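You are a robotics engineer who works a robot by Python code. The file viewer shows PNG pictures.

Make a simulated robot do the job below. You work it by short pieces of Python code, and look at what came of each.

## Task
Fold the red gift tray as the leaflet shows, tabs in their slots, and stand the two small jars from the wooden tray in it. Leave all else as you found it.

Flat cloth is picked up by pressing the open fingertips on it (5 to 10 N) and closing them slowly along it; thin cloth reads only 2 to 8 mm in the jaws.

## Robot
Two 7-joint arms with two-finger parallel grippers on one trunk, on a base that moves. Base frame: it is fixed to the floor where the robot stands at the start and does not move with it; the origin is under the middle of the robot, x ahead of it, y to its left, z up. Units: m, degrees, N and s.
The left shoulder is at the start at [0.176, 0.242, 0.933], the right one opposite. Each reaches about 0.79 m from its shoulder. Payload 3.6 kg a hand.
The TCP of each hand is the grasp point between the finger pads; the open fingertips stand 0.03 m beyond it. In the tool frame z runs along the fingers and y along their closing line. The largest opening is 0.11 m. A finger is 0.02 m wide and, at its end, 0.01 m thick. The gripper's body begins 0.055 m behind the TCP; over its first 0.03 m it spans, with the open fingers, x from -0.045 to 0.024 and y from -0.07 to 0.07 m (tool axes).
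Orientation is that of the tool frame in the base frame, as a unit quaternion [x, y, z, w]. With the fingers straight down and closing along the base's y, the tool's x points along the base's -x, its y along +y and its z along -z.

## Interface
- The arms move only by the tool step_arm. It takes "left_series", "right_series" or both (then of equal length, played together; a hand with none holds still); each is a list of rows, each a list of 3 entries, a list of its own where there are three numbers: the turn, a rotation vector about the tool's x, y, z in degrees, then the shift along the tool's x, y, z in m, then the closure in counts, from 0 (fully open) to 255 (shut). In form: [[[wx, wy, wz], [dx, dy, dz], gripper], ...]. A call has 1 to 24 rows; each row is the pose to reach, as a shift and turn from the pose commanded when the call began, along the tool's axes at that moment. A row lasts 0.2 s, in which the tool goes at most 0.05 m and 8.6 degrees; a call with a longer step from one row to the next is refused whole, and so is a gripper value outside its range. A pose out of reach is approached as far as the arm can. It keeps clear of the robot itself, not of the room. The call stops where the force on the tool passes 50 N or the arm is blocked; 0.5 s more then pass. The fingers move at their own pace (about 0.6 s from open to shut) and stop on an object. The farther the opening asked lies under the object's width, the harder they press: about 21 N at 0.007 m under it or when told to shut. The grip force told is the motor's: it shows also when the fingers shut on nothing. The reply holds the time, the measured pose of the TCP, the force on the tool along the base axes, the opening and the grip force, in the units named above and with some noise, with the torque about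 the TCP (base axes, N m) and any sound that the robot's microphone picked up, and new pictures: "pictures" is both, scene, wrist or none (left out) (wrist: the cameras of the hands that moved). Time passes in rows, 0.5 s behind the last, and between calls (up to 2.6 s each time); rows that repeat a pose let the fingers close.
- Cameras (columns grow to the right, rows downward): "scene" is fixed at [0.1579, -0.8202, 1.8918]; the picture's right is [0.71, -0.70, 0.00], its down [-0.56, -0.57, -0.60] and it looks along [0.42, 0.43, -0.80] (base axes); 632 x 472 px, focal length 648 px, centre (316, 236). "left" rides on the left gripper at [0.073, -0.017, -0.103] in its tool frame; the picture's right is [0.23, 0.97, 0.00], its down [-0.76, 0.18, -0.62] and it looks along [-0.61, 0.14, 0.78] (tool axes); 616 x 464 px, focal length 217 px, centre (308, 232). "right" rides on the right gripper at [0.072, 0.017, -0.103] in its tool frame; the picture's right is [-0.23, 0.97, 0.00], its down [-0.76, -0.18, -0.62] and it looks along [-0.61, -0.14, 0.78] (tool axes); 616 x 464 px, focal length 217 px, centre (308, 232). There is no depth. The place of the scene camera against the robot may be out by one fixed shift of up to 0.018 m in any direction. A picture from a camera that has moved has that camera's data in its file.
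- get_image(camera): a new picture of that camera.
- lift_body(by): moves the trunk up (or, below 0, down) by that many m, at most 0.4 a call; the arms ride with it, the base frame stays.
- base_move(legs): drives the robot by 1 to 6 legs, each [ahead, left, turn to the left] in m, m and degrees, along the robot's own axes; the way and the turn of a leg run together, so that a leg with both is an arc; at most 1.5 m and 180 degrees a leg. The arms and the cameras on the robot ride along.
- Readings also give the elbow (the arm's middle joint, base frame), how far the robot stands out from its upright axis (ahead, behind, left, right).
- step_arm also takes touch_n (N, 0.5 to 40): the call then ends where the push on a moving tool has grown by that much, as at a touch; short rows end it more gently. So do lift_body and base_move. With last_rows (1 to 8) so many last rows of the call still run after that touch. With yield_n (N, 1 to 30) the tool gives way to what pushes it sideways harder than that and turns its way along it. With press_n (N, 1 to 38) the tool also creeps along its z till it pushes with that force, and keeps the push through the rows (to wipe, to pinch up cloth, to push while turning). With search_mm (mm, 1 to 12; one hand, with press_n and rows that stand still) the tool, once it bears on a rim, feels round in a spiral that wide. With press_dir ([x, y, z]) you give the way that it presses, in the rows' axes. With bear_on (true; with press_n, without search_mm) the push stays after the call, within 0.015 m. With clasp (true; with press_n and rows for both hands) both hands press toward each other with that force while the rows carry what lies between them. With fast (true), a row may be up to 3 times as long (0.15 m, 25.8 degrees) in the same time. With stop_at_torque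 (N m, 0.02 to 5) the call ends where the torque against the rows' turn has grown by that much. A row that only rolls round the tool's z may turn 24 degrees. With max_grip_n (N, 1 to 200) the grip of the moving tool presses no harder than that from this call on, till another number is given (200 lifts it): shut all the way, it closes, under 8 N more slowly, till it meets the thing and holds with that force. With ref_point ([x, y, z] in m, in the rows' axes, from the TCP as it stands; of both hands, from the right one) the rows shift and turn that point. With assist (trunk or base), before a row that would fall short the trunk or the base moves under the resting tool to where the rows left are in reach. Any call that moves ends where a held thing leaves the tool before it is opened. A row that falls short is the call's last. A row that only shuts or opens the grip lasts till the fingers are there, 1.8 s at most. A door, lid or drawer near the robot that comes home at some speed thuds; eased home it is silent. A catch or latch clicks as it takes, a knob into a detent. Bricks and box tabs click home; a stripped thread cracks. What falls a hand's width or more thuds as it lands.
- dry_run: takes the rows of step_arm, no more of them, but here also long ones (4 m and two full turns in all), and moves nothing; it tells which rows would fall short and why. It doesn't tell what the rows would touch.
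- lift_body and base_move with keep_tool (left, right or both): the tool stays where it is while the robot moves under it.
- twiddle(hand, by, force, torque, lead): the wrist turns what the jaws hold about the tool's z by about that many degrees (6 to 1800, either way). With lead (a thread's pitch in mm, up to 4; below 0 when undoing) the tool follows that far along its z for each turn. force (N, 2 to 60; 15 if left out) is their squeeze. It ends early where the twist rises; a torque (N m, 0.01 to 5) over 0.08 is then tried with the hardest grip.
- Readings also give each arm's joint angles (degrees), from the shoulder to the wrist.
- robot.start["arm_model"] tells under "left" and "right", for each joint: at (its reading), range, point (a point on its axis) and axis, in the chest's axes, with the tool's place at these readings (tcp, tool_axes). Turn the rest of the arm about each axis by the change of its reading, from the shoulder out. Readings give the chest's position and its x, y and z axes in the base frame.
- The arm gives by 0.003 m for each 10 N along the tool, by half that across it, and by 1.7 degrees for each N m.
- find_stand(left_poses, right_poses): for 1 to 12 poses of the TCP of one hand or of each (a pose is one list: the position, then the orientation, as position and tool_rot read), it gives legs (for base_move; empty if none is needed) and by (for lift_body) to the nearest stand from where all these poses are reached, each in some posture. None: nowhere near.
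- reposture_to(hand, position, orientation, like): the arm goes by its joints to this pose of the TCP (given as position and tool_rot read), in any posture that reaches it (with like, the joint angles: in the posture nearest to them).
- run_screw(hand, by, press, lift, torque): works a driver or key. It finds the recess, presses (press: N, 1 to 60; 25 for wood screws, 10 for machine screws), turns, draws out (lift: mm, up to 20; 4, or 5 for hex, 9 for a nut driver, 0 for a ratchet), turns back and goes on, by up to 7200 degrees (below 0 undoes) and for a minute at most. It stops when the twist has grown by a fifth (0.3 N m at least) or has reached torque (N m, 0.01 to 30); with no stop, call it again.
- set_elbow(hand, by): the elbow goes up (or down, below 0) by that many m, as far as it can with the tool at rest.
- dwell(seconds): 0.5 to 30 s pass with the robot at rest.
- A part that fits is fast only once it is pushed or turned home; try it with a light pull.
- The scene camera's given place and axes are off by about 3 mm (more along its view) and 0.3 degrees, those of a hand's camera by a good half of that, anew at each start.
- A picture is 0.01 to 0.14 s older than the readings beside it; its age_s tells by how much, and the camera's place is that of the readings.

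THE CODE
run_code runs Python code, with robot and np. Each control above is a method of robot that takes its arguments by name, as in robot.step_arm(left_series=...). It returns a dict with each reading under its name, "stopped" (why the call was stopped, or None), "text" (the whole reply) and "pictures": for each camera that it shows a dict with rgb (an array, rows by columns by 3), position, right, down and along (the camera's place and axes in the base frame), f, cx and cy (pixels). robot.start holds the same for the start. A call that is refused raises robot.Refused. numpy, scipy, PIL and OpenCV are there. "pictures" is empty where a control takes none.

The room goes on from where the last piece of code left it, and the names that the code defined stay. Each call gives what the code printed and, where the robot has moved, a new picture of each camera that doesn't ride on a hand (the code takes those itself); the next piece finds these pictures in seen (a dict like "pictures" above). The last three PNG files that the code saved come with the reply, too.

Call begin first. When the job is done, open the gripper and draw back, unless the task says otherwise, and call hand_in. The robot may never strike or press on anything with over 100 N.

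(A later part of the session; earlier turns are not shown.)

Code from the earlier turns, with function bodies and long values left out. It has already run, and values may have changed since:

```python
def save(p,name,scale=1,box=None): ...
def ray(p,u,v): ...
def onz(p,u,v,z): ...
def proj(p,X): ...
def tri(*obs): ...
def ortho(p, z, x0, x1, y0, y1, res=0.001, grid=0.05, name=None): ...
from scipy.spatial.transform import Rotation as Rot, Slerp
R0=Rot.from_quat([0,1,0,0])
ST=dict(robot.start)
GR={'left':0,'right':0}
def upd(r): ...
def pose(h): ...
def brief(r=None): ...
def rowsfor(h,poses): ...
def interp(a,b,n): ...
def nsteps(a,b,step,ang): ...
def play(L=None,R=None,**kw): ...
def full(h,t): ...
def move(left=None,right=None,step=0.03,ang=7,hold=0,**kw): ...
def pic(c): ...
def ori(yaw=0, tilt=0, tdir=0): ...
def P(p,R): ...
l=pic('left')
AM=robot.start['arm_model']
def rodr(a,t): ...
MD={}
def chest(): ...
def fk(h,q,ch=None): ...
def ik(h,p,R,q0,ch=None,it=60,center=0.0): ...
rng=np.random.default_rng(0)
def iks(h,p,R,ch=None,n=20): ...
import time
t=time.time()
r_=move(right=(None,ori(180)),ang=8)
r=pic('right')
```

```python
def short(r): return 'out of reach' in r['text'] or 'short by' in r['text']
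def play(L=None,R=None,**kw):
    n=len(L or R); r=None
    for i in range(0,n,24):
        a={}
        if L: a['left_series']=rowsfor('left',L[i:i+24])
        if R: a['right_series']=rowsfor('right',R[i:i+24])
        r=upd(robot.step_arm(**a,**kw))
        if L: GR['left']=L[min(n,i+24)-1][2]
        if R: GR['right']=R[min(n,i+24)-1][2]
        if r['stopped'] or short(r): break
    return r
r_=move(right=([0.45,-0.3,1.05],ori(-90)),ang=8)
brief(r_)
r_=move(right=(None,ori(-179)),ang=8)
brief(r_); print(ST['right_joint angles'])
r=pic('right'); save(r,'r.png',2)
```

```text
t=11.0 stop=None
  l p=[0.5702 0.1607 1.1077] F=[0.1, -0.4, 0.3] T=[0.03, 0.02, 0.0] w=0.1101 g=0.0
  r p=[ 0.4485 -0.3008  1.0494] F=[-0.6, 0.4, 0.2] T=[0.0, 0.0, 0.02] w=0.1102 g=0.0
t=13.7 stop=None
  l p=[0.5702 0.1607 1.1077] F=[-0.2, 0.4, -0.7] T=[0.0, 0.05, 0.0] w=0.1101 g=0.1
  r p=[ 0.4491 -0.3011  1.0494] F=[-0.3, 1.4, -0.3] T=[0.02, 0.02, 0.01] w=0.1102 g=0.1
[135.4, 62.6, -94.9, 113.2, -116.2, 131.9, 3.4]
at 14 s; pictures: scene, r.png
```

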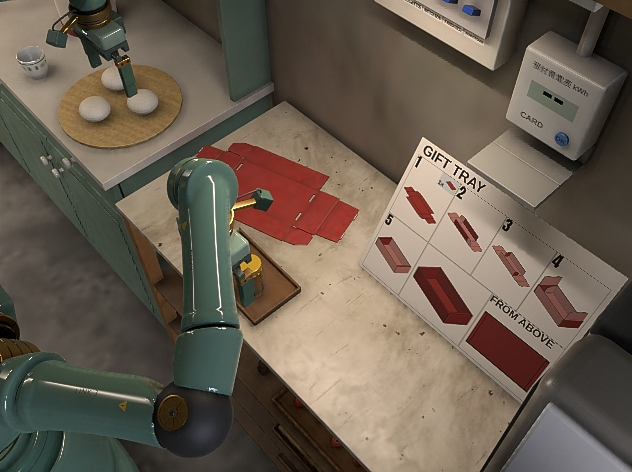

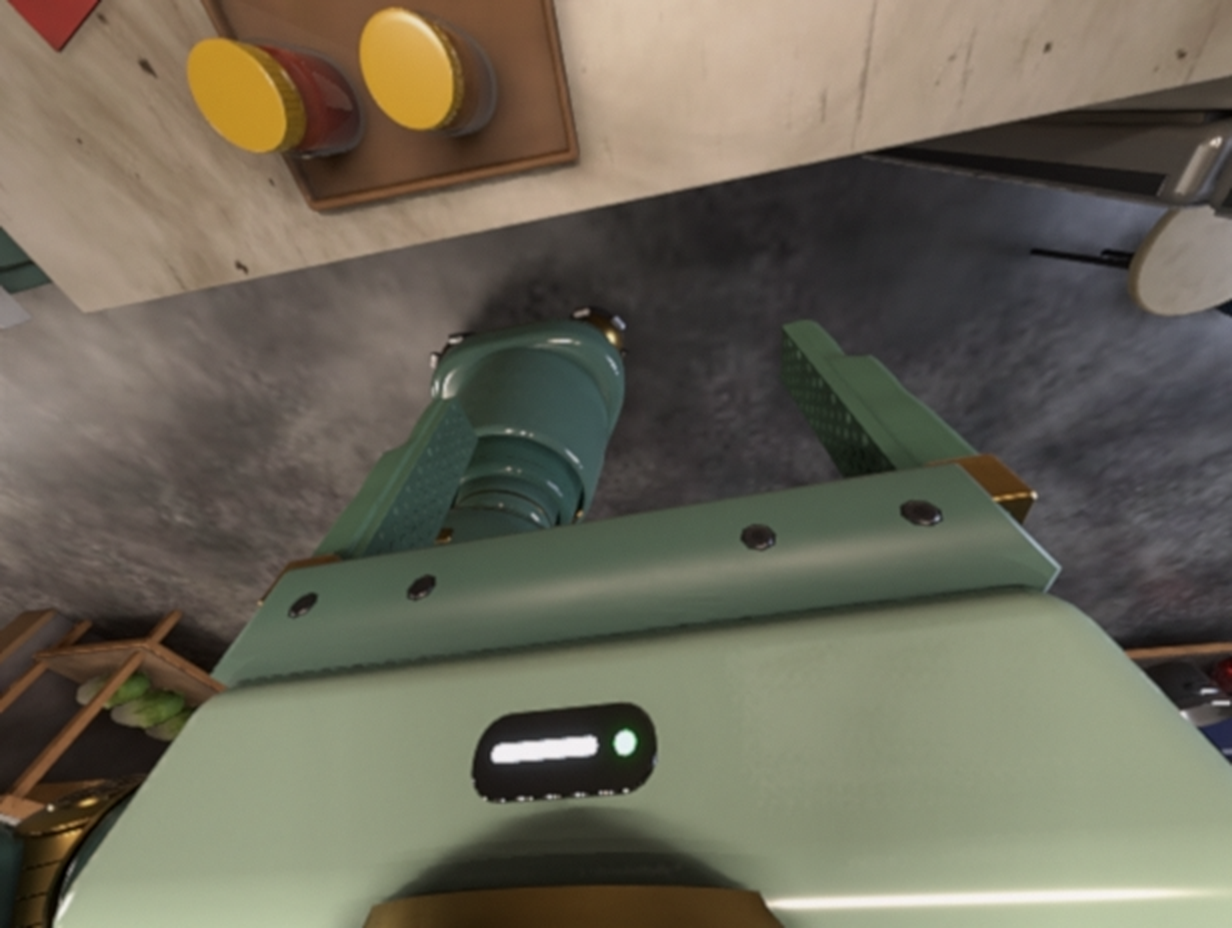

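```python
for nm,(u,v),z in(('wheel',(595,308),0.08),('wheel2',(455,334),0.08),('front',(530,324),0.2),('front',(530,324),0.3),('edge',(530,222),0.768),('edge',(83,311),0.768),('edge',(1200,84),0.768)):
    print(nm,onz(r,u/2,v/2,z))
```

```text
wheel [ 0.1739 -0.1874  0.08  ]
wheel2 [0.1831 0.1796 0.08  ]
front [ 0.208  -0.0509  0.2   ]
front [ 0.2409 -0.0789  0.3   ]
edge [ 0.4728 -0.2368  0.768 ]
edge [0.488  0.1776 0.768 ]
edge [ 0.4584 -0.7017  0.768 ]
at 14 s; pictures: none, as the robot has not moved
```

```python
tp=[0.40,0.18,1.08]
sol=iks('left',tp,ori(90))
for q,mg,el in sol: print(q.round(0),mg,el)
q1=[s for s in sol if s[0][5]>0 and s[0][0]>0][0][0]
q0=np.array(ST['left_joint angles'])
for t in np.linspace(0,1,9):
    p,R,pts,_=fk('left',q0+(q1-q0)*t); print(p.round(2),R[:,2].round(2))
```

```text
[ 133.   46.  -82.  120. -106.  130.  -58.] 24.207366337574555 [0.3211 0.4466 1.1895]
[-24. 136.  70. 120. -85. 108. -56.] 11.320154289317998 [0.2734 0.44   1.2579]
[0.57 0.16 1.11] [ 0.01 -0.   -1.  ]
[0.64 0.14 1.13] [ 0.47 -0.12 -0.88]
[0.69 0.1  1.19] [ 0.81 -0.32 -0.49]
[0.66 0.04 1.28] [ 0.78 -0.62 -0.03]
[ 0.57 -0.01  1.31] [ 0.39 -0.91  0.17]
[ 0.46 -0.02  1.27] [-0.09 -1.   -0.04]
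[0.39 0.02 1.18] [-0.31 -0.8  -0.51]
[0.38 0.1  1.11] [-0.21 -0.41 -0.89]
[0.4  0.18 1.08] [-0. -0. -1.]
at 14 s; pictures: none, as the robot has not moved
```

```python
r_=move(right=([0.45,-0.36,1.05],ori(-90)),ang=8)
r_=upd(robot.reposture_to(hand='left',position=tp,orientation=list(map(float,ori(90).as_quat())),like=[float(x) for x in q1]))
brief(r_); print(ST['left_joint angles'],ST['stands out'],ST['chest position'])
```

```text
t=22.3 stop=None
  l p=[0.4002 0.18   1.0801] F=[-0.4, 1.0, -0.2] T=[0.0, 0.03, 0.01] w=0.1101 g=0.1
  r p=[ 0.4492 -0.3596  1.0498] F=[0.5, -1.1, -0.2] T=[-0.01, 0.02, -0.02] w=0.1102 g=0.0
[134.0, 46.1, -83.8, 119.5, -104.4, 128.6, -58.1] [0.52, 0.27, 0.511, 0.593] [0.0942, 0.0001, 1.0807]
at 22 s; pictures: scene
```

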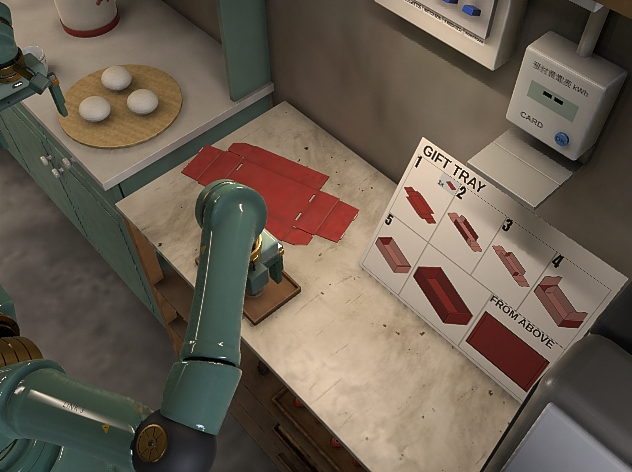

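```python
r_=upd(robot.base_move(legs=[[0.16,-0.05,0]],touch_n=10))
print(r_['text'])
```

```text
time_s: 26.3
left_position: [0.5588, 0.13, 1.0802]
left_tool_rot: [0.708, -0.706, -0.001, 0.003]
left_force: [0.2, 0.4, -0.7]
left_wrist_torque: [0.02, -0.01, -0.02]
left_grip_width: 0.1101
left_grasp_force: 0.1
left_joint angles: [134.0, 46.2, -83.8, 119.5, -104.4, 128.6, -58.1]
left_elbow: [0.4762, 0.3985, 1.1919]
right_position: [0.6093, -0.4083, 1.0505]
right_tool_rot: [0.707, 0.707, 0.001, 0.0]
right_force: [0.5, 0.4, 0.6]
right_wrist_torque: [0.01, -0.03, -0.01]
right_grip_width: 0.1102
right_grasp_force: 0.1
right_joint angles: [147.4, 68.6, -109.4, 109.8, -116.3, 130.6, -96.0]
right_elbow: [0.3832, -0.5744, 1.1622]
trunk travel left (down, up): [-0.193, 0.57]
robot x, y, heading: [0.1578, -0.0504, 0.2]
stands out: [0.52, 0.319, 0.511, 0.593]
chest position: [0.2533, -0.05, 1.0801]
chest axes: [[0.9656, 0.0022, -0.2602], [-0.0022, 1.0, 0.0002], [0.2602, 0.0004, 0.9656]]
at 26 s; pictures: scene
```

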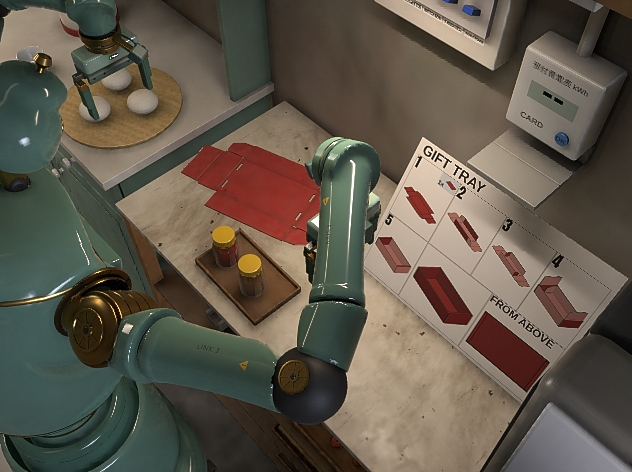

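```python
r_=upd(robot.lift_body(by=-0.08)); print(ST['chest position'])
r_=move(left=([0.66,0.02,0.98],ori(170,10,0)),ang=8); brief(r_)
r_=move(left=([0.78,-0.03,0.93],ori(180,20,0)),ang=8); brief(r_); print(ST['left_joint angles'])
l1=pic('left'); save(l1,'l.png',2)
```

```text
[0.2867, -0.0491, 1.0017]
t=30.6 stop=None
  l p=[0.6624 0.0208 0.9778] F=[1.3, -0.5, 0.1] T=[-0.03, 0.0, -0.04] w=0.1101 g=0.1
  r p=[ 0.6086 -0.4091  0.9702] F=[0.8, 0.1, 0.3] T=[0.0, 0.03, 0.01] w=0.1102 g=0.0
t=32.5 stop=None
  l p=[ 0.7795 -0.0295  0.9311] F=[0.2, 0.1, 0.4] T=[0.02, 0.04, 0.01] w=0.1101 g=0.1
  r p=[ 0.6087 -0.4091  0.9701] F=[-0.5, -0.3, 0.0] T=[0.04, 0.02, 0.02] w=0.1102 g=0.1
[121.6, 13.1, -83.2, 86.2, -137.9, 115.1, 34.2]
at 33 s; pictures: scene, l.png
```

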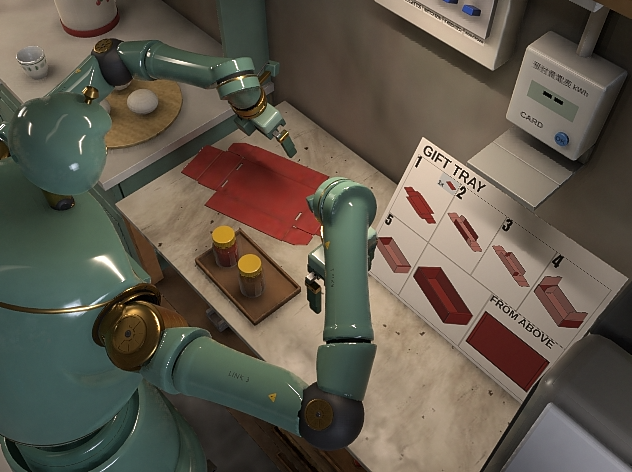

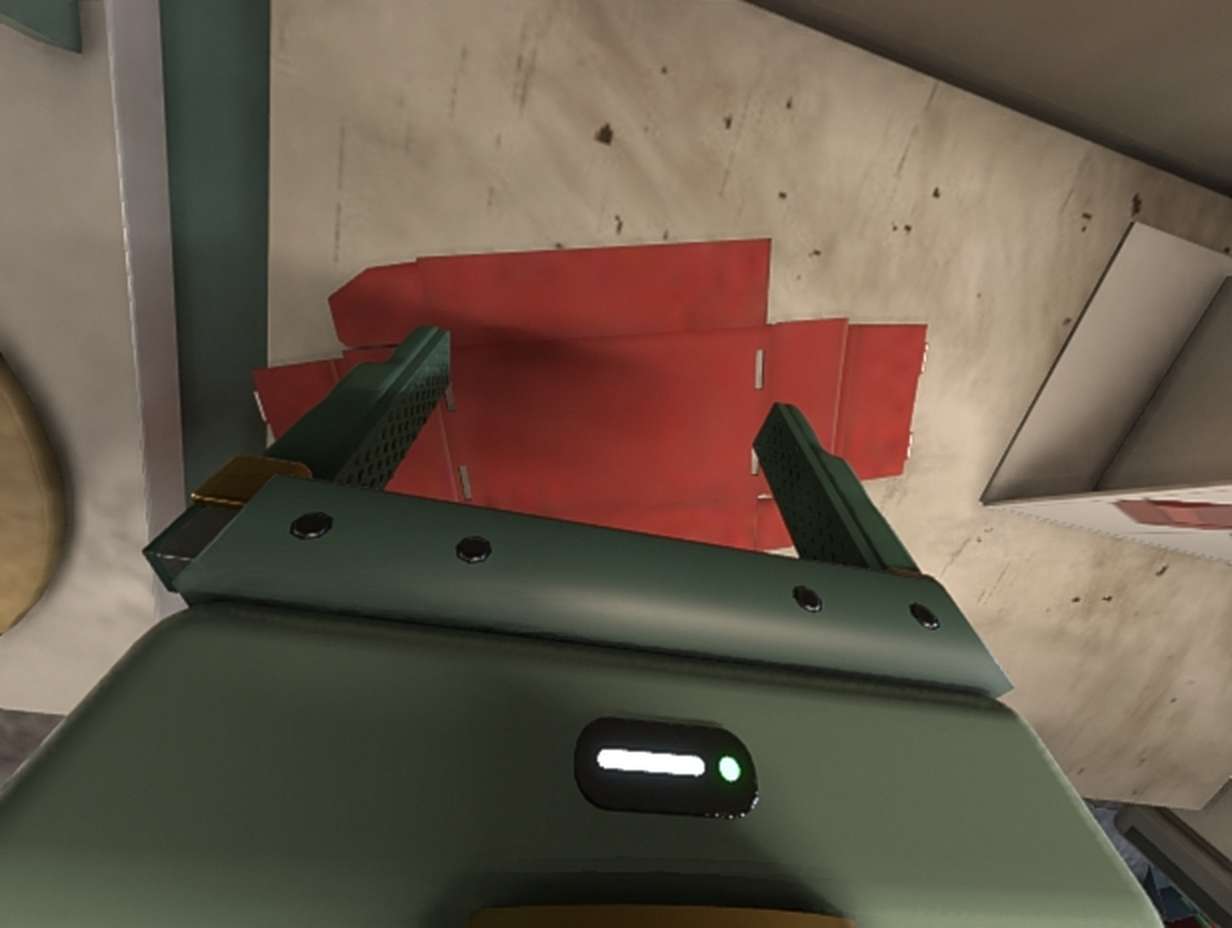

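```python
r_=move(left=([0.69,-0.02,0.88],ori(190,20,0),255),hold=3); brief(r_)
l2=pic('left'); save(l2,'l.png',2)
r_=move(left=([0.74,-0.16,0.84],ori(190,20,0),255)); brief(r_)
l3=pic('left'); save(l3,'l3.png',2)
r_=move(left=([0.69,0.04,0.84],ori(190,20,0),255)); brief(r_)
l4=pic('left'); save(l4,'l4.png',2)
```

```text
t=34.0 stop=None
  l p=[ 0.6892 -0.0214  0.8794] F=[0.2, 0.9, 0.3] T=[0.0, 0.01, -0.03] w=0.0000 g=16.5
  r p=[ 0.6088 -0.4091  0.97  ] F=[-0.1, -0.2, 0.5] T=[0.02, -0.01, 0.02] w=0.1102 g=0.0
t=35.7 stop=None
  l p=[ 0.7416 -0.1581  0.8407] F=[-0.3, 0.6, -0.7] T=[-0.01, -0.01, 0.0] w=0.0000 g=16.4
  r p=[ 0.6088 -0.4089  0.9702] F=[-0.2, -0.5, -1.1] T=[-0.01, -0.02, -0.01] w=0.1102 g=0.0
t=37.5 stop=None
  l p=[0.6898 0.041  0.8394] F=[0.4, 0.8, 0.3] T=[0.02, 0.01, -0.01] w=0.0000 g=17.0
  r p=[ 0.6087 -0.4094  0.9699] F=[0.4, -0.2, 0.0] T=[0.0, 0.0, -0.04] w=0.1102 g=0.1
at 37 s; pictures: scene, l.png, l3.png, l4.png
```

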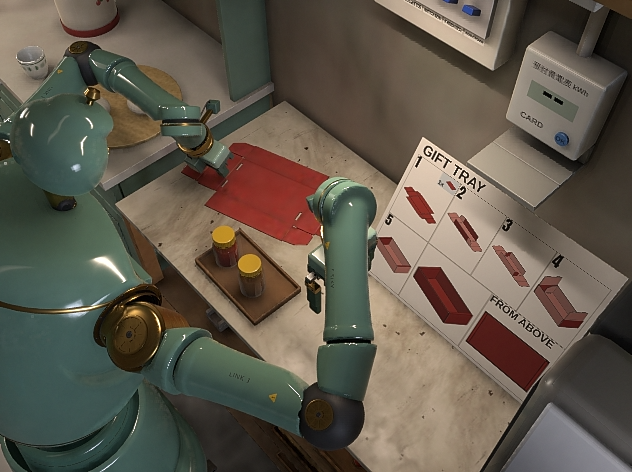

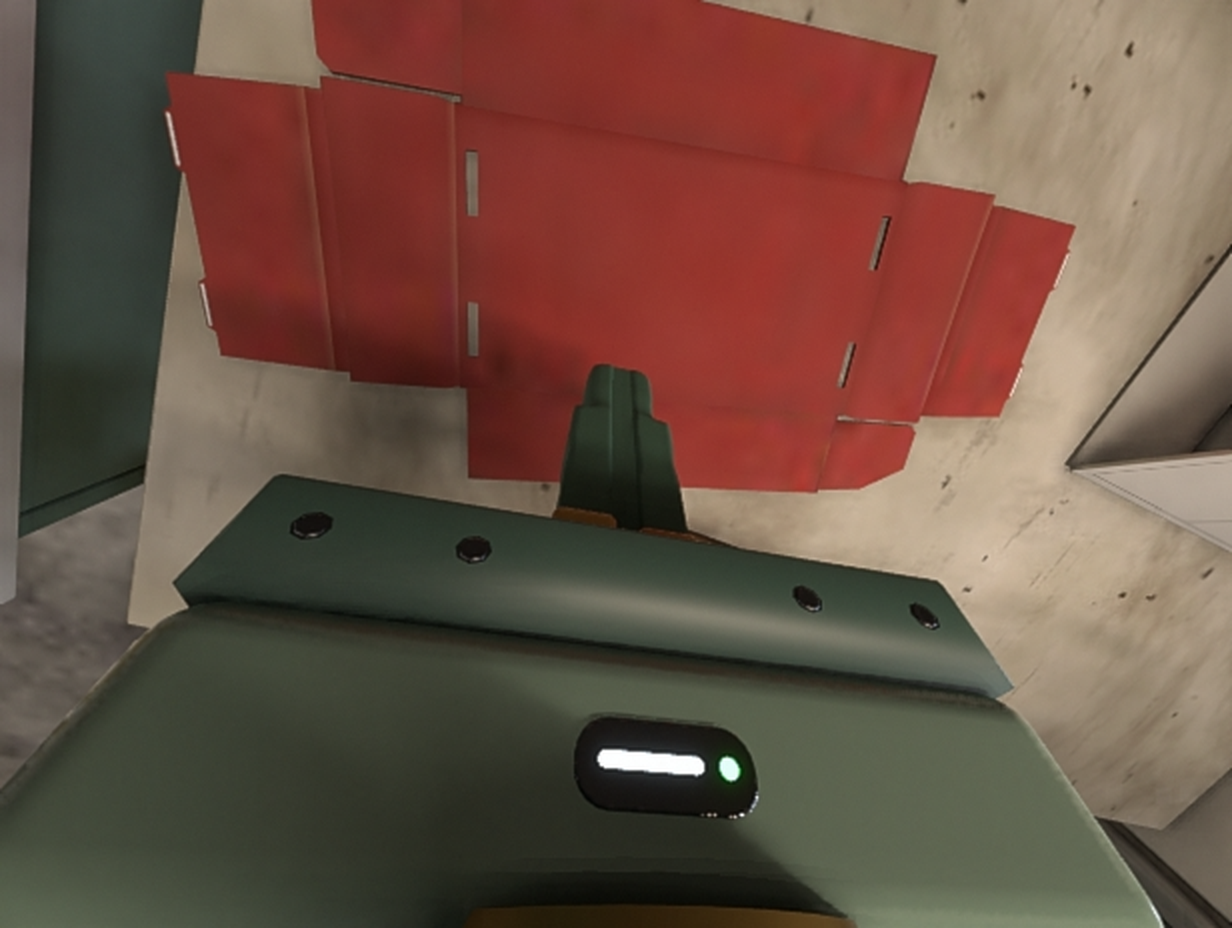

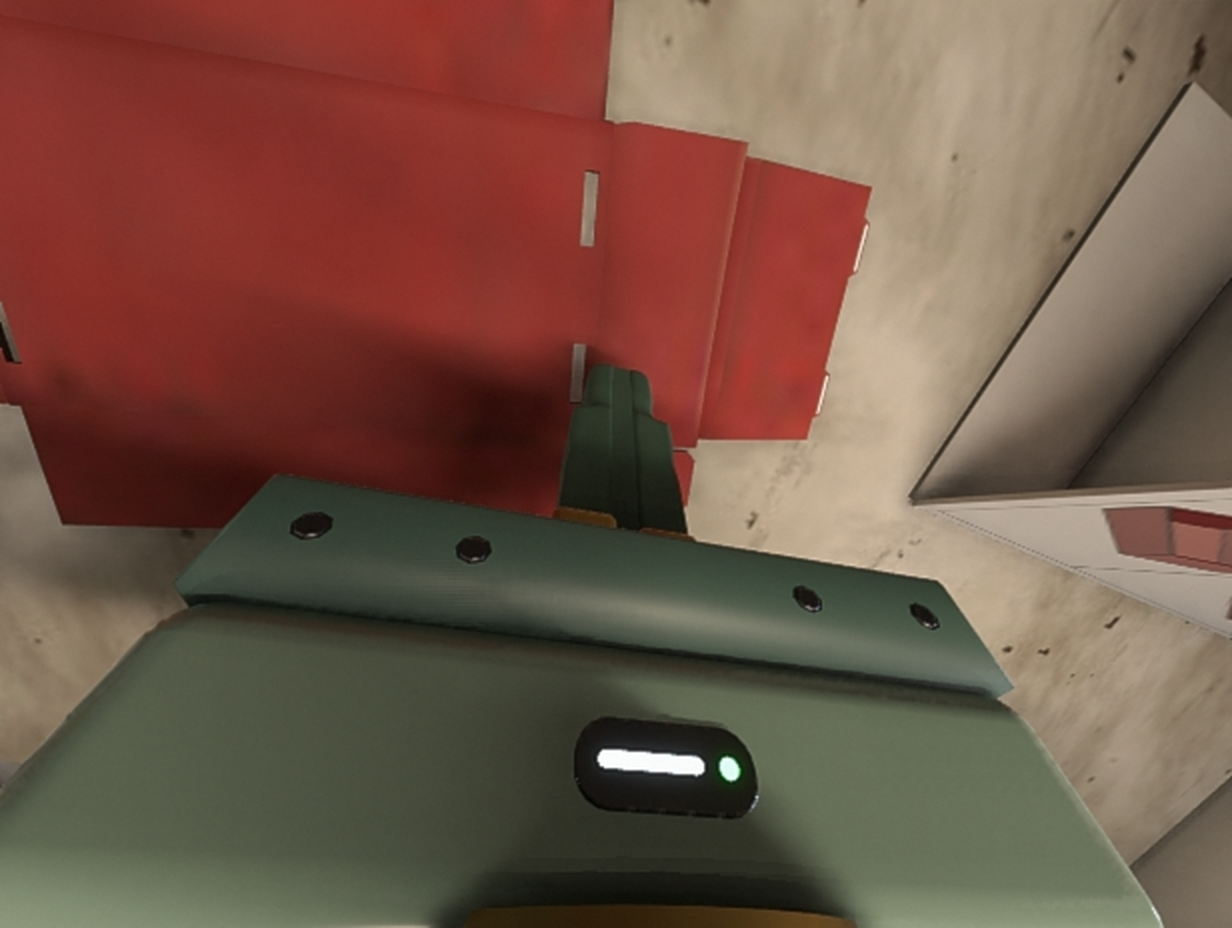

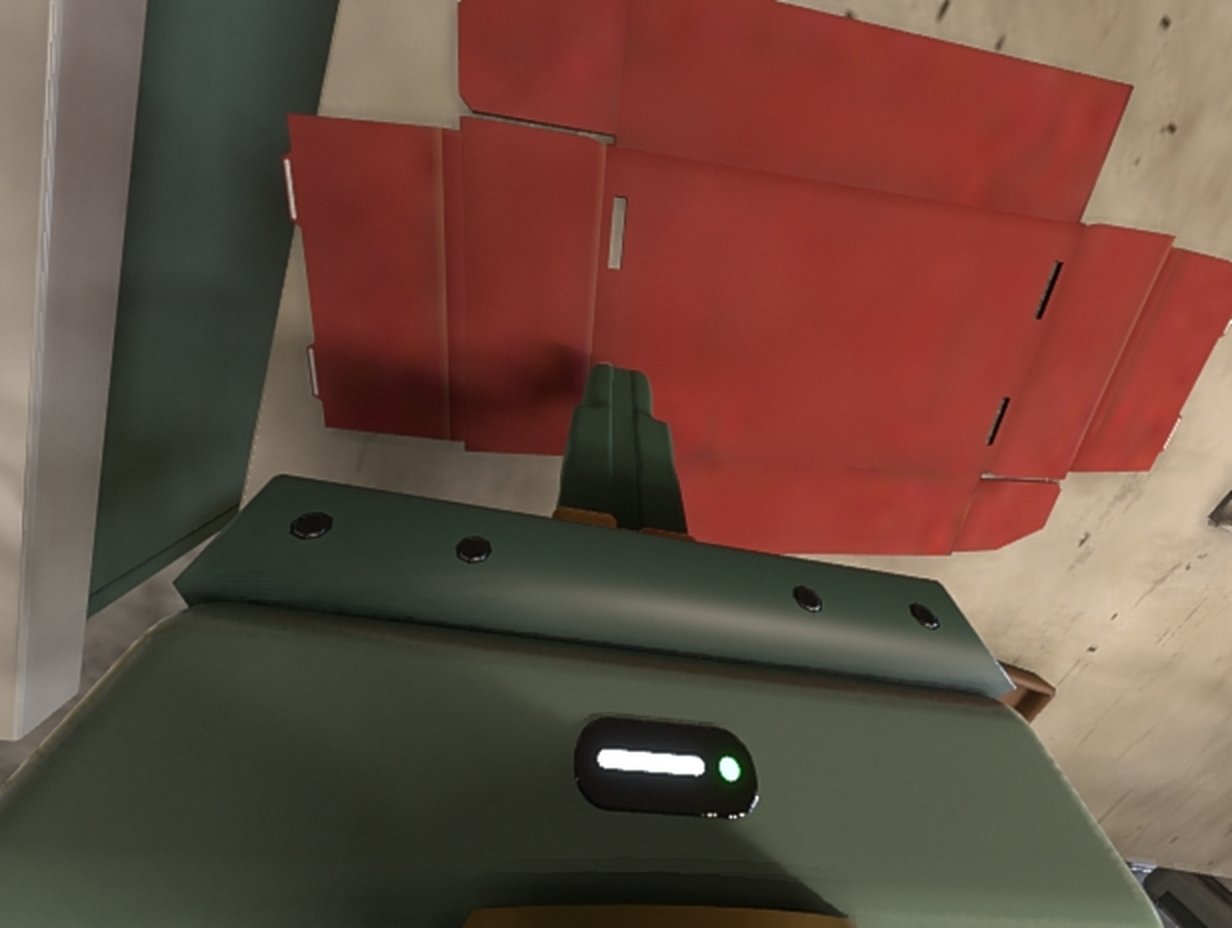

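```python
def T2(*obs,s=2): 
    X,e=tri(*[(p,u/s,v/s) for p,u,v in obs]); return X,np.abs(e).max()
pts={
'farwall_R':[(l1,771,238),(l2,936,56),(l4,1133,86)],
'base_FR':[(l1,768,324),(l2,905,181),(l3,607,120),(l4,1083,222)],
'endR_far':[(l1,849,318),(l2,994,195),(l3,747,142),(l4,1174,236)],
'endR_near':[(l2,919,421),(l3,696,447),(l4,1066,479)],
'inR_far':[(l1,927,324),(l2,1075,226),(l3,871,187)],
'inR_near':[(l1,903,474),(l2,1000,416),(l3,807,438),(l4,1150,470)],
'inL_far':[(l1,252,369),(l2,166,72),(l4,288,114)],
'inL_near':[(l2,221,355),(l4,326,427)],
'endL_far':[(l1,343,351),(l2,321,76),(l4,461,117)],
'endL_near':[(l2,350,381),(l4,465,450)],
'nearwall_L':[(l2,469,477),(l3,62,523)],
'base_NL':[(l2,467,388),(l3,22,406)],
'nearwall_R':[(l2,817,492),(l4,950,555)],
'earN_tip':[(l2,905,468),(l4,1046,528),(l3,688,504)],
'slotRF':[(l1,759,369),(l2,880,243),(l3,590,209),(l4,1050,290)],
'slotRN':[(l2,846,365),(l3,578,373),(l4,998,421)],
'slotLF':[(l2,472,183),(l4,618,233)],
'slotLN':[(l2,473,329),(l1,465,482)],
'spot':[(l1,936,192),(l2,1129,49)],
'spot2':[(l1,816,253),(l2,980,96),(l4,1168,128)],
'stand':[(l1,981,501),(l2,1068,467),(l3,910,499)],
}
PT={}
for k,o in pts.items():
    PT[k],e=T2(*o); print(k,PT[k],e)
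```

```text
farwall_R [ 0.8782 -0.1114  0.7822] 0.6
base_FR [ 0.8329 -0.1253  0.7828] 0.6
endR_far [ 0.8479 -0.1744  0.7816] 0.6
endR_near [ 0.7371 -0.2062  0.7827] 0.5
inR_far [ 0.8556 -0.2267  0.782 ] 0.2
inR_near [ 0.7585 -0.2551  0.7821] 0.4
inL_far [0.7426 0.1661 0.7823] 1.0
inL_near [0.6467 0.1355 0.7876] 0.2
endL_far [0.7637 0.1173 0.7827] 1.0
endL_near [0.653  0.0856 0.7843] 0.0
nearwall_L [0.6234 0.0224 0.7835] 0.1
base_NL [0.6677 0.0358 0.7823] 0.2
nearwall_R [ 0.6775 -0.1709  0.7809] 0.3
earN_tip [ 0.71   -0.2148  0.7832] 0.3
slotRF [ 0.8057 -0.1291  0.7828] 0.6
slotRN [ 0.7487 -0.1457  0.7825] 0.4
slotLF [0.7519 0.0565 0.7837] 0.6
slotLN [0.6955 0.0408 0.7822] 0.2
spot [ 0.9244 -0.2005  0.7794] 0.3
spot2 [ 0.8782 -0.1423  0.7785] 0.9
stand [ 0.7493 -0.3267  0.7809] 0.6
at 37 s; pictures: none, as the robot has not moved
```

```python
YR={'left':-35,'right':-335}
def decomp(h,R):
    z=R.apply([0,0,1]); tilt=np.degrees(np.arccos(np.clip(-z[2],-1,1))); td=np.degrees(np.arctan2(z[1],z[0]))
    Rt=ori(0,tilt,td)*R0.inv(); yaw=((Rt.inv()*R)*R0.inv()).as_rotvec(degrees=True)[2]
    yaw=(yaw-YR[h])%360+YR[h]
    return np.array([yaw,tilt*np.cos(np.radians(td)),tilt*np.sin(np.radians(td))])
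def comp(a): return ori(a[0],np.hypot(a[1],a[2]),np.degrees(np.arctan2(a[2],a[1])))
def seg(h,a,b,n):
    A,B=decomp(h,a[1]),decomp(h,b[1])
    return [(np.array(a[0])+(np.array(b[0])-a[0])*t,comp(A+(B-A)*t),b[2]) for t in np.arange(1,n+1)/n]
def nseg(h,a,b,step,ang):
    d=decomp(h,a[1])-decomp(h,b[1])
    return max(1,int(np.ceil(np.linalg.norm(np.array(b[0])-a[0])/step-1e-9)),int(np.ceil(np.linalg.norm(d)*1.1/ang-1e-9)))
def move(left=None,right=None,step=0.03,ang=8,hold=0,**kw):
    T={h:full(h,t) for h,t in(('left',left),('right',right)) if t is not None}
    n=max(nseg(h,pose(h),T[h],step,ang) for h in T)
    S={h:seg(h,pose(h),T[h],n)+[T[h]]*hold for h in T}
    return play(S.get('left'),S.get('right'),**kw)
def joints(): print('  qL',ST['left_joint angles'],'el',ST['left_elbow'],'\n  qR',ST['right_joint angles'],'el',ST['right_elbow'])
r_=move(left=([0.70,0.03,0.92],ori(200,10,0))); 
r_=move(left=([0.72,-0.02,0.90],ori(270,30,-90))); brief(r_)
r_=move(right=([0.62,-0.30,0.97],ori(-180,0,0))); brief(r_); joints()
```

```text
t=41.1 stop=None
  l p=[ 0.7184 -0.022   0.8976] F=[0.0, 0.7, 0.0] T=[0.01, 0.0, -0.01] w=0.0000 g=16.7
  r p=[ 0.6087 -0.4088  0.9702] F=[0.3, 0.5, -0.1] T=[0.0, 0.01, 0.02] w=0.1102 g=0.1
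t=44.2 stop=None
  l p=[ 0.7184 -0.0205  0.8991] F=[0.1, 0.1, -0.2] T=[-0.02, 0.01, -0.01] w=0.0000 g=16.8
  r p=[ 0.6203 -0.2988  0.9701] F=[0.0, -0.1, -0.1] T=[0.0, 0.0, 0.04] w=0.1102 g=0.1
  qL [94.1, 23.4, -54.3, 99.0, -128.5, 112.6, 123.4] el [0.5937, 0.292, 0.9277] 
  qR [123.7, 56.2, -71.6, 119.0, -126.2, 145.0, 10.4] el [0.4963, -0.5359, 1.0478]
at 44 s; pictures: scene
```

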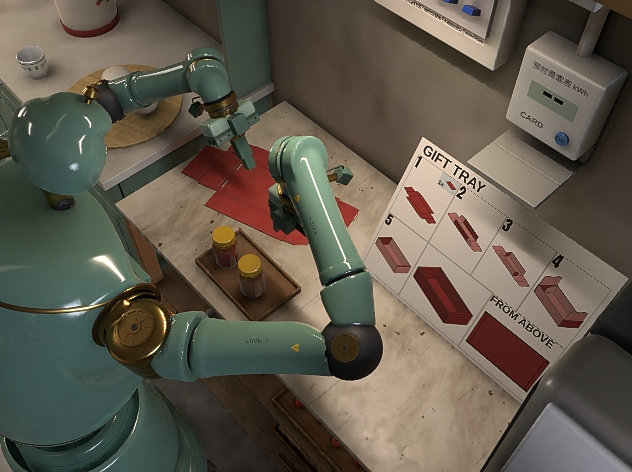

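```python
r_=upd(robot.set_elbow(hand='left',by=0.15)); brief(r_); joints()
s0=robot.start['pictures']['scene']
# l = left picture at the second pose (2x coordinates)
print('egg1',tri((l,962/2,422/2),(s0,94,108)))
print('egg2',tri((l,938/2,536/2),(s0,116,78)))
print('cab corner',tri((l,750/2,135/2),(s0,103,182)))
print('table corner',tri((l,660/2,95/2),(s0,116,204)))
save(pic('scene'),'s.png',4,(0,0,300,220))
```

```text
t=45.7 stop=None
  l p=[ 0.718  -0.0202  0.8992] F=[-0.7, -1.0, 0.3] T=[0.02, 0.0, 0.0] w=0.0000 g=16.5
  r p=[ 0.6204 -0.2989  0.97  ] F=[-0.1, 0.3, 0.1] T=[0.01, -0.01, -0.02] w=0.1102 g=0.0
  qL [129.4, 30.7, -99.7, 99.5, -81.5, 70.5, 133.8] el [0.5798, 0.3266, 1.0703] 
  qR [126.9, 56.4, -73.4, 118.8, -124.0, 144.0, 11.4] el [0.4938, -0.537, 1.0476]
egg1 (array([0.6708, 0.5873, 0.6587]), [array([ 0. , -0.5]), array([ 0.2, -0.4])])
egg2 (array([0.6992, 0.4567, 0.8291]), [array([-4.3, -1.6]), array([-1.9, -1.8])])
cab corner (array([0.4911, 0.2106, 0.7937]), [array([-2.1,  2.5]), array([-1.2,  0.2])])
table corner (array([0.4852, 0.1639, 0.7611]), [array([-1.4,  2.4]), array([-1.1,  0.2])])
at 46 s; pictures: scene, s.png
```

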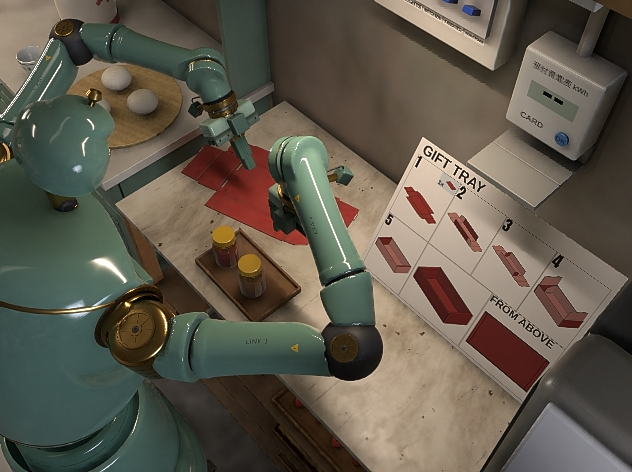

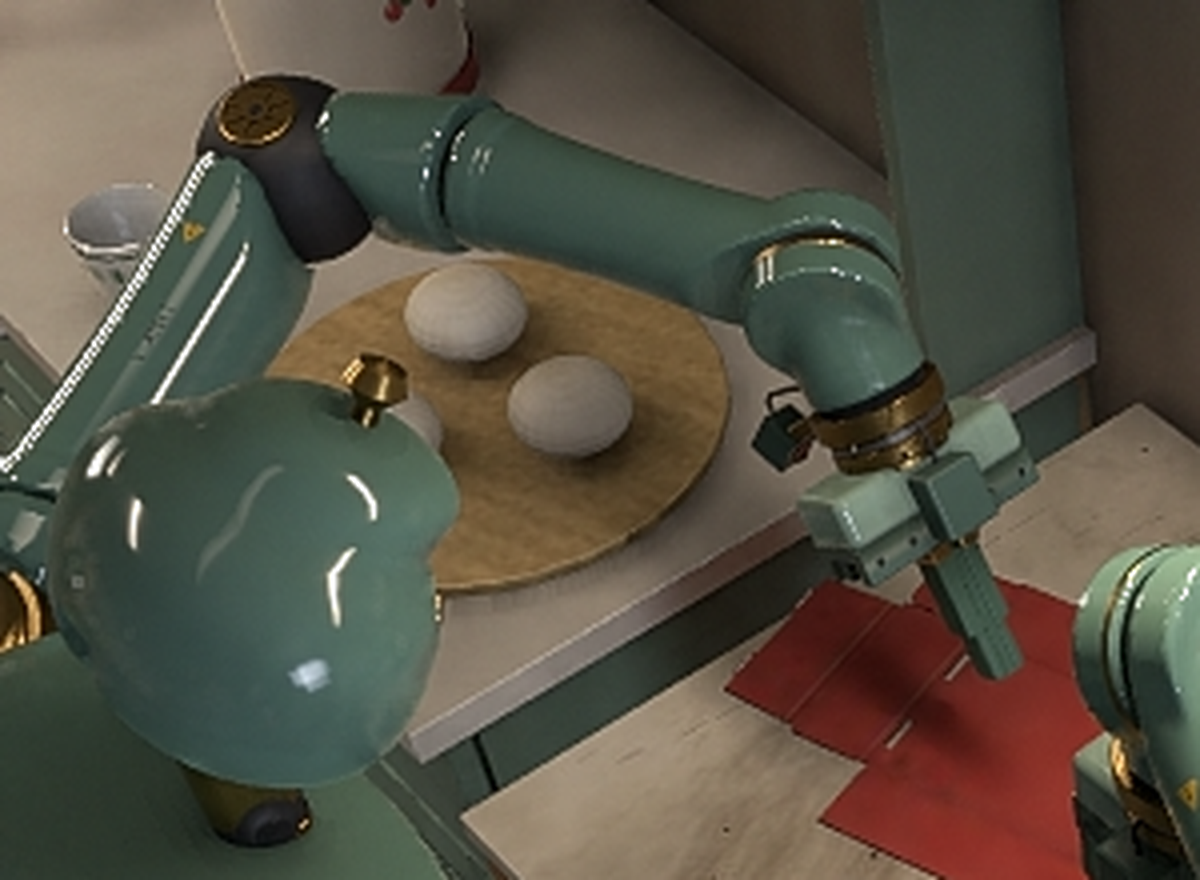

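```python
from scipy.optimize import least_squares
sp={'farwall_R':(955,280),'base_FR':(900,361),'endR_far':(1016,411),'inR_far':(1135,483),'inR_near':(1004,675),'inL_far':(222,88),'inL_near':(67,255),'endL_near':(169,317),'nearwall_L':(208,451),'base_NL':(279,365),'slotRF':(853,409),'slotRN':(771,518),'slotLF':(418,220),'slotLN':(328,321)}
def shifted(p,d): q=dict(p); q['position']=np.array(p['position'])+d; return q
def res(d): return np.concatenate([proj(shifted(s0,d),np.r_[PT[k][:2],0.7825])-[170+u/6,130+v/6] for k,(u,v) in sp.items()])
o=least_squares(res,np.zeros(3)); SD=o.x; print(SD,np.abs(o.fun).max(),o.fun.std())
s0c=shifted(s0,SD)
def pic(c):
    p=robot.get_image(camera=c)['pictures'][c]
    return shifted(p,SD) if c=='scene' else p
print('cab corner',T2((l,750,135),(l4,20,738),(l2,15,598)))
print('table corner',T2((l,660,95),(l2,129,624)))
zc=T2((l,750,135),(l4,20,738),(l2,15,598))[0][2]
for uv in((94,108),(116,78),(142,102)): print('egg',onz(s0c,*uv,zc+0.035))
print('jar1',tri((s0c,170+321/6,130+627/6),(r,238/2,96/2)))
print('jar2',tri((s0c,170+478/6,130+801/6),(r,406/2,69/2)))
print('leaf top-left', onz(s0c,422,137,1.0),onz(s0c,422,137,1.05),onz(s0c,359,265,0.78))
print('tray',onz(s0c,170+418/6,130+590/6,0.795),onz(s0c,170+785/6,130+945/6,0.795))
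```

```text
[ 0.004   0.0196 -0.0025] 0.903257276197678 0.3654606508552059
cab corner (array([0.4898, 0.2113, 0.7945]), np.float64(14.7))
table corner (array([0.4843, 0.1644, 0.781 ]), np.float64(1.1))
egg [0.6017 0.4084 0.8295]
egg [0.7014 0.4639 0.8295]
egg [0.6961 0.3457 0.8295]
jar1 (array([ 0.5721, -0.1194,  0.8532]), [array([0.8, 0.9]), array([-2.5,  0.6])])
jar2 (array([ 0.5587, -0.2189,  0.8715]), [array([1.6, 0.2]), array([-1.2,  3.3])])
leaf top-left [ 0.9384 -0.2991  1.    ] [ 0.8948 -0.3273  1.05  ] [ 0.7514 -0.3247  0.78  ]
tray [ 0.6306 -0.0893  0.795 ] [ 0.6215 -0.2874  0.795 ]
at 46 s; pictures: none, as the robot has not moved
```

```python
BC=np.array([0.7505,-0.0444]); BA=16.0
def W(u,v,z):
    a=np.radians(BA); return np.array([BC[0]-u*np.sin(a)+v*np.cos(a),BC[1]+u*np.cos(a)+v*np.sin(a),z])
def B(p):
    a=np.radians(BA); d=np.array(p)[:2]-BC; return np.array([-d[0]*np.sin(a)+d[1]*np.cos(a),d[0]*np.cos(a)+d[1]*np.sin(a),p[2]])
def ob(yaw,tilt=0,td=0): return ori(yaw+BA,tilt,td+BA)
def fmean(t=1.0):
    r=upd(robot.dwell(seconds=t)); return r
def touch(h,d,n=2.0,step=0.002,**kw):
    p,R=pose(h); k=int(np.ceil(np.linalg.norm(d)/step))
    S=[(p+np.array(d)*(i+1)/k,R,GR[h]) for i in range(k)]
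    return play(S if h=='left' else None,S if h=='right' else None,touch_n=n,**kw)
for k,v in PT.items(): print(k,B(v))
r_=move(left=(W(0.03,0,0.825),ob(250))); brief(r_); joints()
r_=touch('left',[0,0,-0.02],2.0,0.001); brief(r_)
brief(fmean())
```

```text
farwall_R [-0.0996  0.1042  0.7822]
base_FR [-0.1005  0.0569  0.7828]
endR_far [-0.1519  0.0578  0.7816]
endR_near [-0.1518 -0.0574  0.7827]
inR_far [-0.2042  0.0508  0.782 ]
inR_near [-0.2047 -0.0504  0.7821]
inL_far [0.2046 0.0504 0.7823]
inL_near [ 0.2015 -0.0502  0.7876]
endL_far [0.1518 0.0572 0.7827]
endL_near [ 0.1518 -0.0578  0.7843]
nearwall_L [ 0.0992 -0.1037  0.7835]
base_NL [ 0.0999 -0.0575  0.7823]
nearwall_R [-0.1015 -0.105   0.7809]
earN_tip [-0.1526 -0.0859  0.7832]
slotRF [-0.0967  0.0297  0.7828]
slotRN [-0.0968 -0.0297  0.7825]
slotLF [0.0966 0.0292 0.7837]
slotLN [ 0.097  -0.0294  0.7822]
spot [-0.198   0.1242  0.7794]
spot2 [-0.1293  0.0957  0.7785]
stand [-0.271  -0.079   0.7809]
t=47.2 stop=None
  l p=[ 0.744  -0.0162  0.8249] F=[0.0, 0.2, 0.4] T=[0.02, -0.02, 0.02] w=0.0000 g=16.4
  r p=[ 0.6216 -0.2994  0.9708] F=[0.4, 0.7, 0.1] T=[-0.03, -0.03, -0.01] w=0.1102 g=0.0
  qL [131.9, 10.5, -115.7, 84.2, -90.8, 85.3, 126.3] el [0.6053, 0.2234, 1.0928] 
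  qR [125.3, 56.4, -73.3, 118.9, -124.5, 143.3, 11.6] el [0.4945, -0.5342, 1.0497]
t=50.4 stop=stopped in row 14 (left hand): the force on the tool changed by as much as was asked; the commanded pose now lies on the row's line, as far along as the tool got
  l p=[ 0.7442 -0.0169  0.8125] F=[-0.5, -0.6, -0.3] T=[-0.01, -0.02, 0.0] w=0.0000 g=16.5
  r p=[ 0.6215 -0.2997  0.9708] F=[0.5, 0.8, 0.9] T=[0.03, -0.02, -0.01] w=0.1102 g=0.0
t=51.4 stop=None
  l p=[ 0.7443 -0.0169  0.8125] F=[0.6, 0.0, 0.4] T=[0.02, -0.01, 0.02] w=0.0000 g=16.3
  r p=[ 0.6215 -0.2997  0.9708] F=[0.7, 0.3, 0.9] T=[-0.02, -0.06, 0.03] w=0.1102 g=0.1
at 51 s; pictures: scene
```

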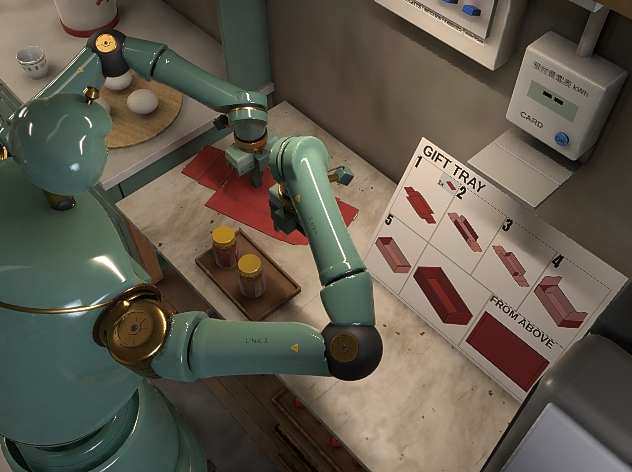

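```python
def probe(h,n=3,dz=0.0005):
    p,R=pose(h); out=[]
    for i in range(n):
        p,R=pose(h); S=[(p-[0,0,dz],R,GR[h])]*4
        r=play(S if h=='left' else None,S if h=='right' else None); out.append((r[h+'_position'][2],r[h+'_force']))
    print(out)
probe('left',3)
move(left=(W(0.03,0,0.83),))
move(left=(W(0.03,0.125,0.82),))
r_=touch('left',[0,0,-0.02],3.0,0.001); brief(r_)
probe('left',3)
move(left=(W(0.03,0.125,0.84),))
move(left=(W(0.06,0.0,0.87),)); joints()
```

```text
[(0.8132, [-0.4, 1.2, 0.3]), (0.8132, [0.2, -0.7, 1.2]), (0.8132, [0.2, -1.7, 3.3])]
t=58.9 stop=stopped in row 11 (left hand): the force on the tool changed by as much as was asked; the commanded pose now lies on the row's line, as far along as the tool got
  l p=[0.8637 0.0187 0.8089] F=[-0.6, 0.0, 0.1] T=[-0.03, 0.0, -0.01] w=0.0000 g=16.5
  r p=[ 0.6215 -0.2996  0.9707] F=[0.2, 0.7, -0.6] T=[-0.02, 0.0, -0.01] w=0.1102 g=0.1
[(0.8087, [2.6, 0.2, 2.3]), (0.8087, [1.8, -0.6, 2.3]), (0.8087, [1.9, -1.5, 5.4])]
  qL [137.6, 16.7, -114.1, 90.2, -90.2, 89.5, 124.2] el [0.5855, 0.2576, 1.12] 
  qR [125.2, 56.5, -73.3, 118.9, -124.5, 143.3, 11.7] el [0.4927, -0.5367, 1.0515]
at 64 s; pictures: scene
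```

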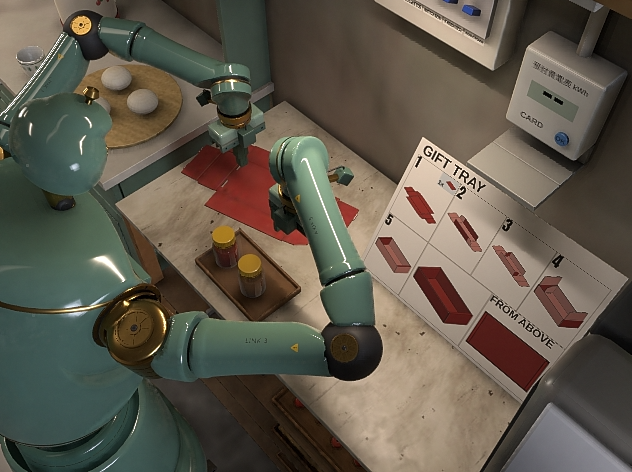

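```python
def cpose(h):
    p,R=pose(h); F=np.array(ST[h+'_force'],float)
    if np.linalg.norm(F)>2.5:
        p=p-R.apply(R.inv().apply(F)*[0.00015,0.00015,0.0003])
    return p,R
def rowsfor(h,poses):
    p0,r0=cpose(h); out=[]
    for p,R,g in poses:
        out.append([[float(x) for x in (r0.inv()*R).as_rotvec(degrees=True)],[float(x) for x in r0.inv().apply(np.array(p)-p0)],int(round(g))])
    return out
def gw(w): return int(round(255*(1-w/0.11)))
def tcp_for(Pt,R,off=(0,0,0.03)): return np.array(Pt)-R.apply(off)
def press(h,n,rows=8,d=(0,0,-1),**kw):
    p,R=pose(h)
    a={h+'_series':[[[0,0,0],[0,0,0],GR[h]]]*rows}
    return upd(robot.step_arm(**a,press_n=n,press_dir=[float(x) for x in R.inv().apply(d)],**kw))
RL=ob(270,22,-90)
r_=move(left=(tcp_for(W(0.065,-0.008,0.80),RL),RL,gw(0.04))); brief(r_); joints()
r_=move(right=([0.66,-0.26,0.97],ob(-270)))
r_=move(right=(W(-0.07,0.05,0.88),ob(-270,4,180))); brief(r_); joints()
save(pic('left'),'l.png',2); save(pic('right'),'r.png',2)
```

```text
t=65.4 stop=None
  l p=[0.7225 0.0261 0.8279] F=[0.3, -0.1, -0.7] T=[0.02, 0.03, 0.02] w=0.0399 g=0.1
  r p=[ 0.6214 -0.2998  0.9708] F=[0.5, 0.2, 0.2] T=[0.0, 0.01, 0.02] w=0.1102 g=0.0
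  qL [127.0, 34.5, -108.2, 106.2, -95.3, 65.8, 155.5] el [0.5707, 0.3458, 1.0597] 
  qR [125.2, 56.5, -73.3, 118.9, -124.5, 143.3, 11.7] el [0.4927, -0.5367, 1.0515]
t=70.3 stop=None
  l p=[0.7223 0.0266 0.8268] F=[0.1, -0.5, -0.2] T=[-0.04, -0.03, 0.0] w=0.0399 g=0.1
  r p=[ 0.8159 -0.0957  0.8793] F=[0.2, 0.3, 0.4] T=[0.01, -0.01, -0.03] w=0.1102 g=0.0
  qL [127.6, 34.3, -109.1, 106.1, -94.4, 65.3, 155.3] el [0.5721, 0.3441, 1.0617] 
  qR [115.7, 4.6, -82.5, 53.3, -135.2, 128.7, 76.9] el [0.6192, -0.2849, 1.0224]
at 70 s; pictures: scene, l.png, r.png
```

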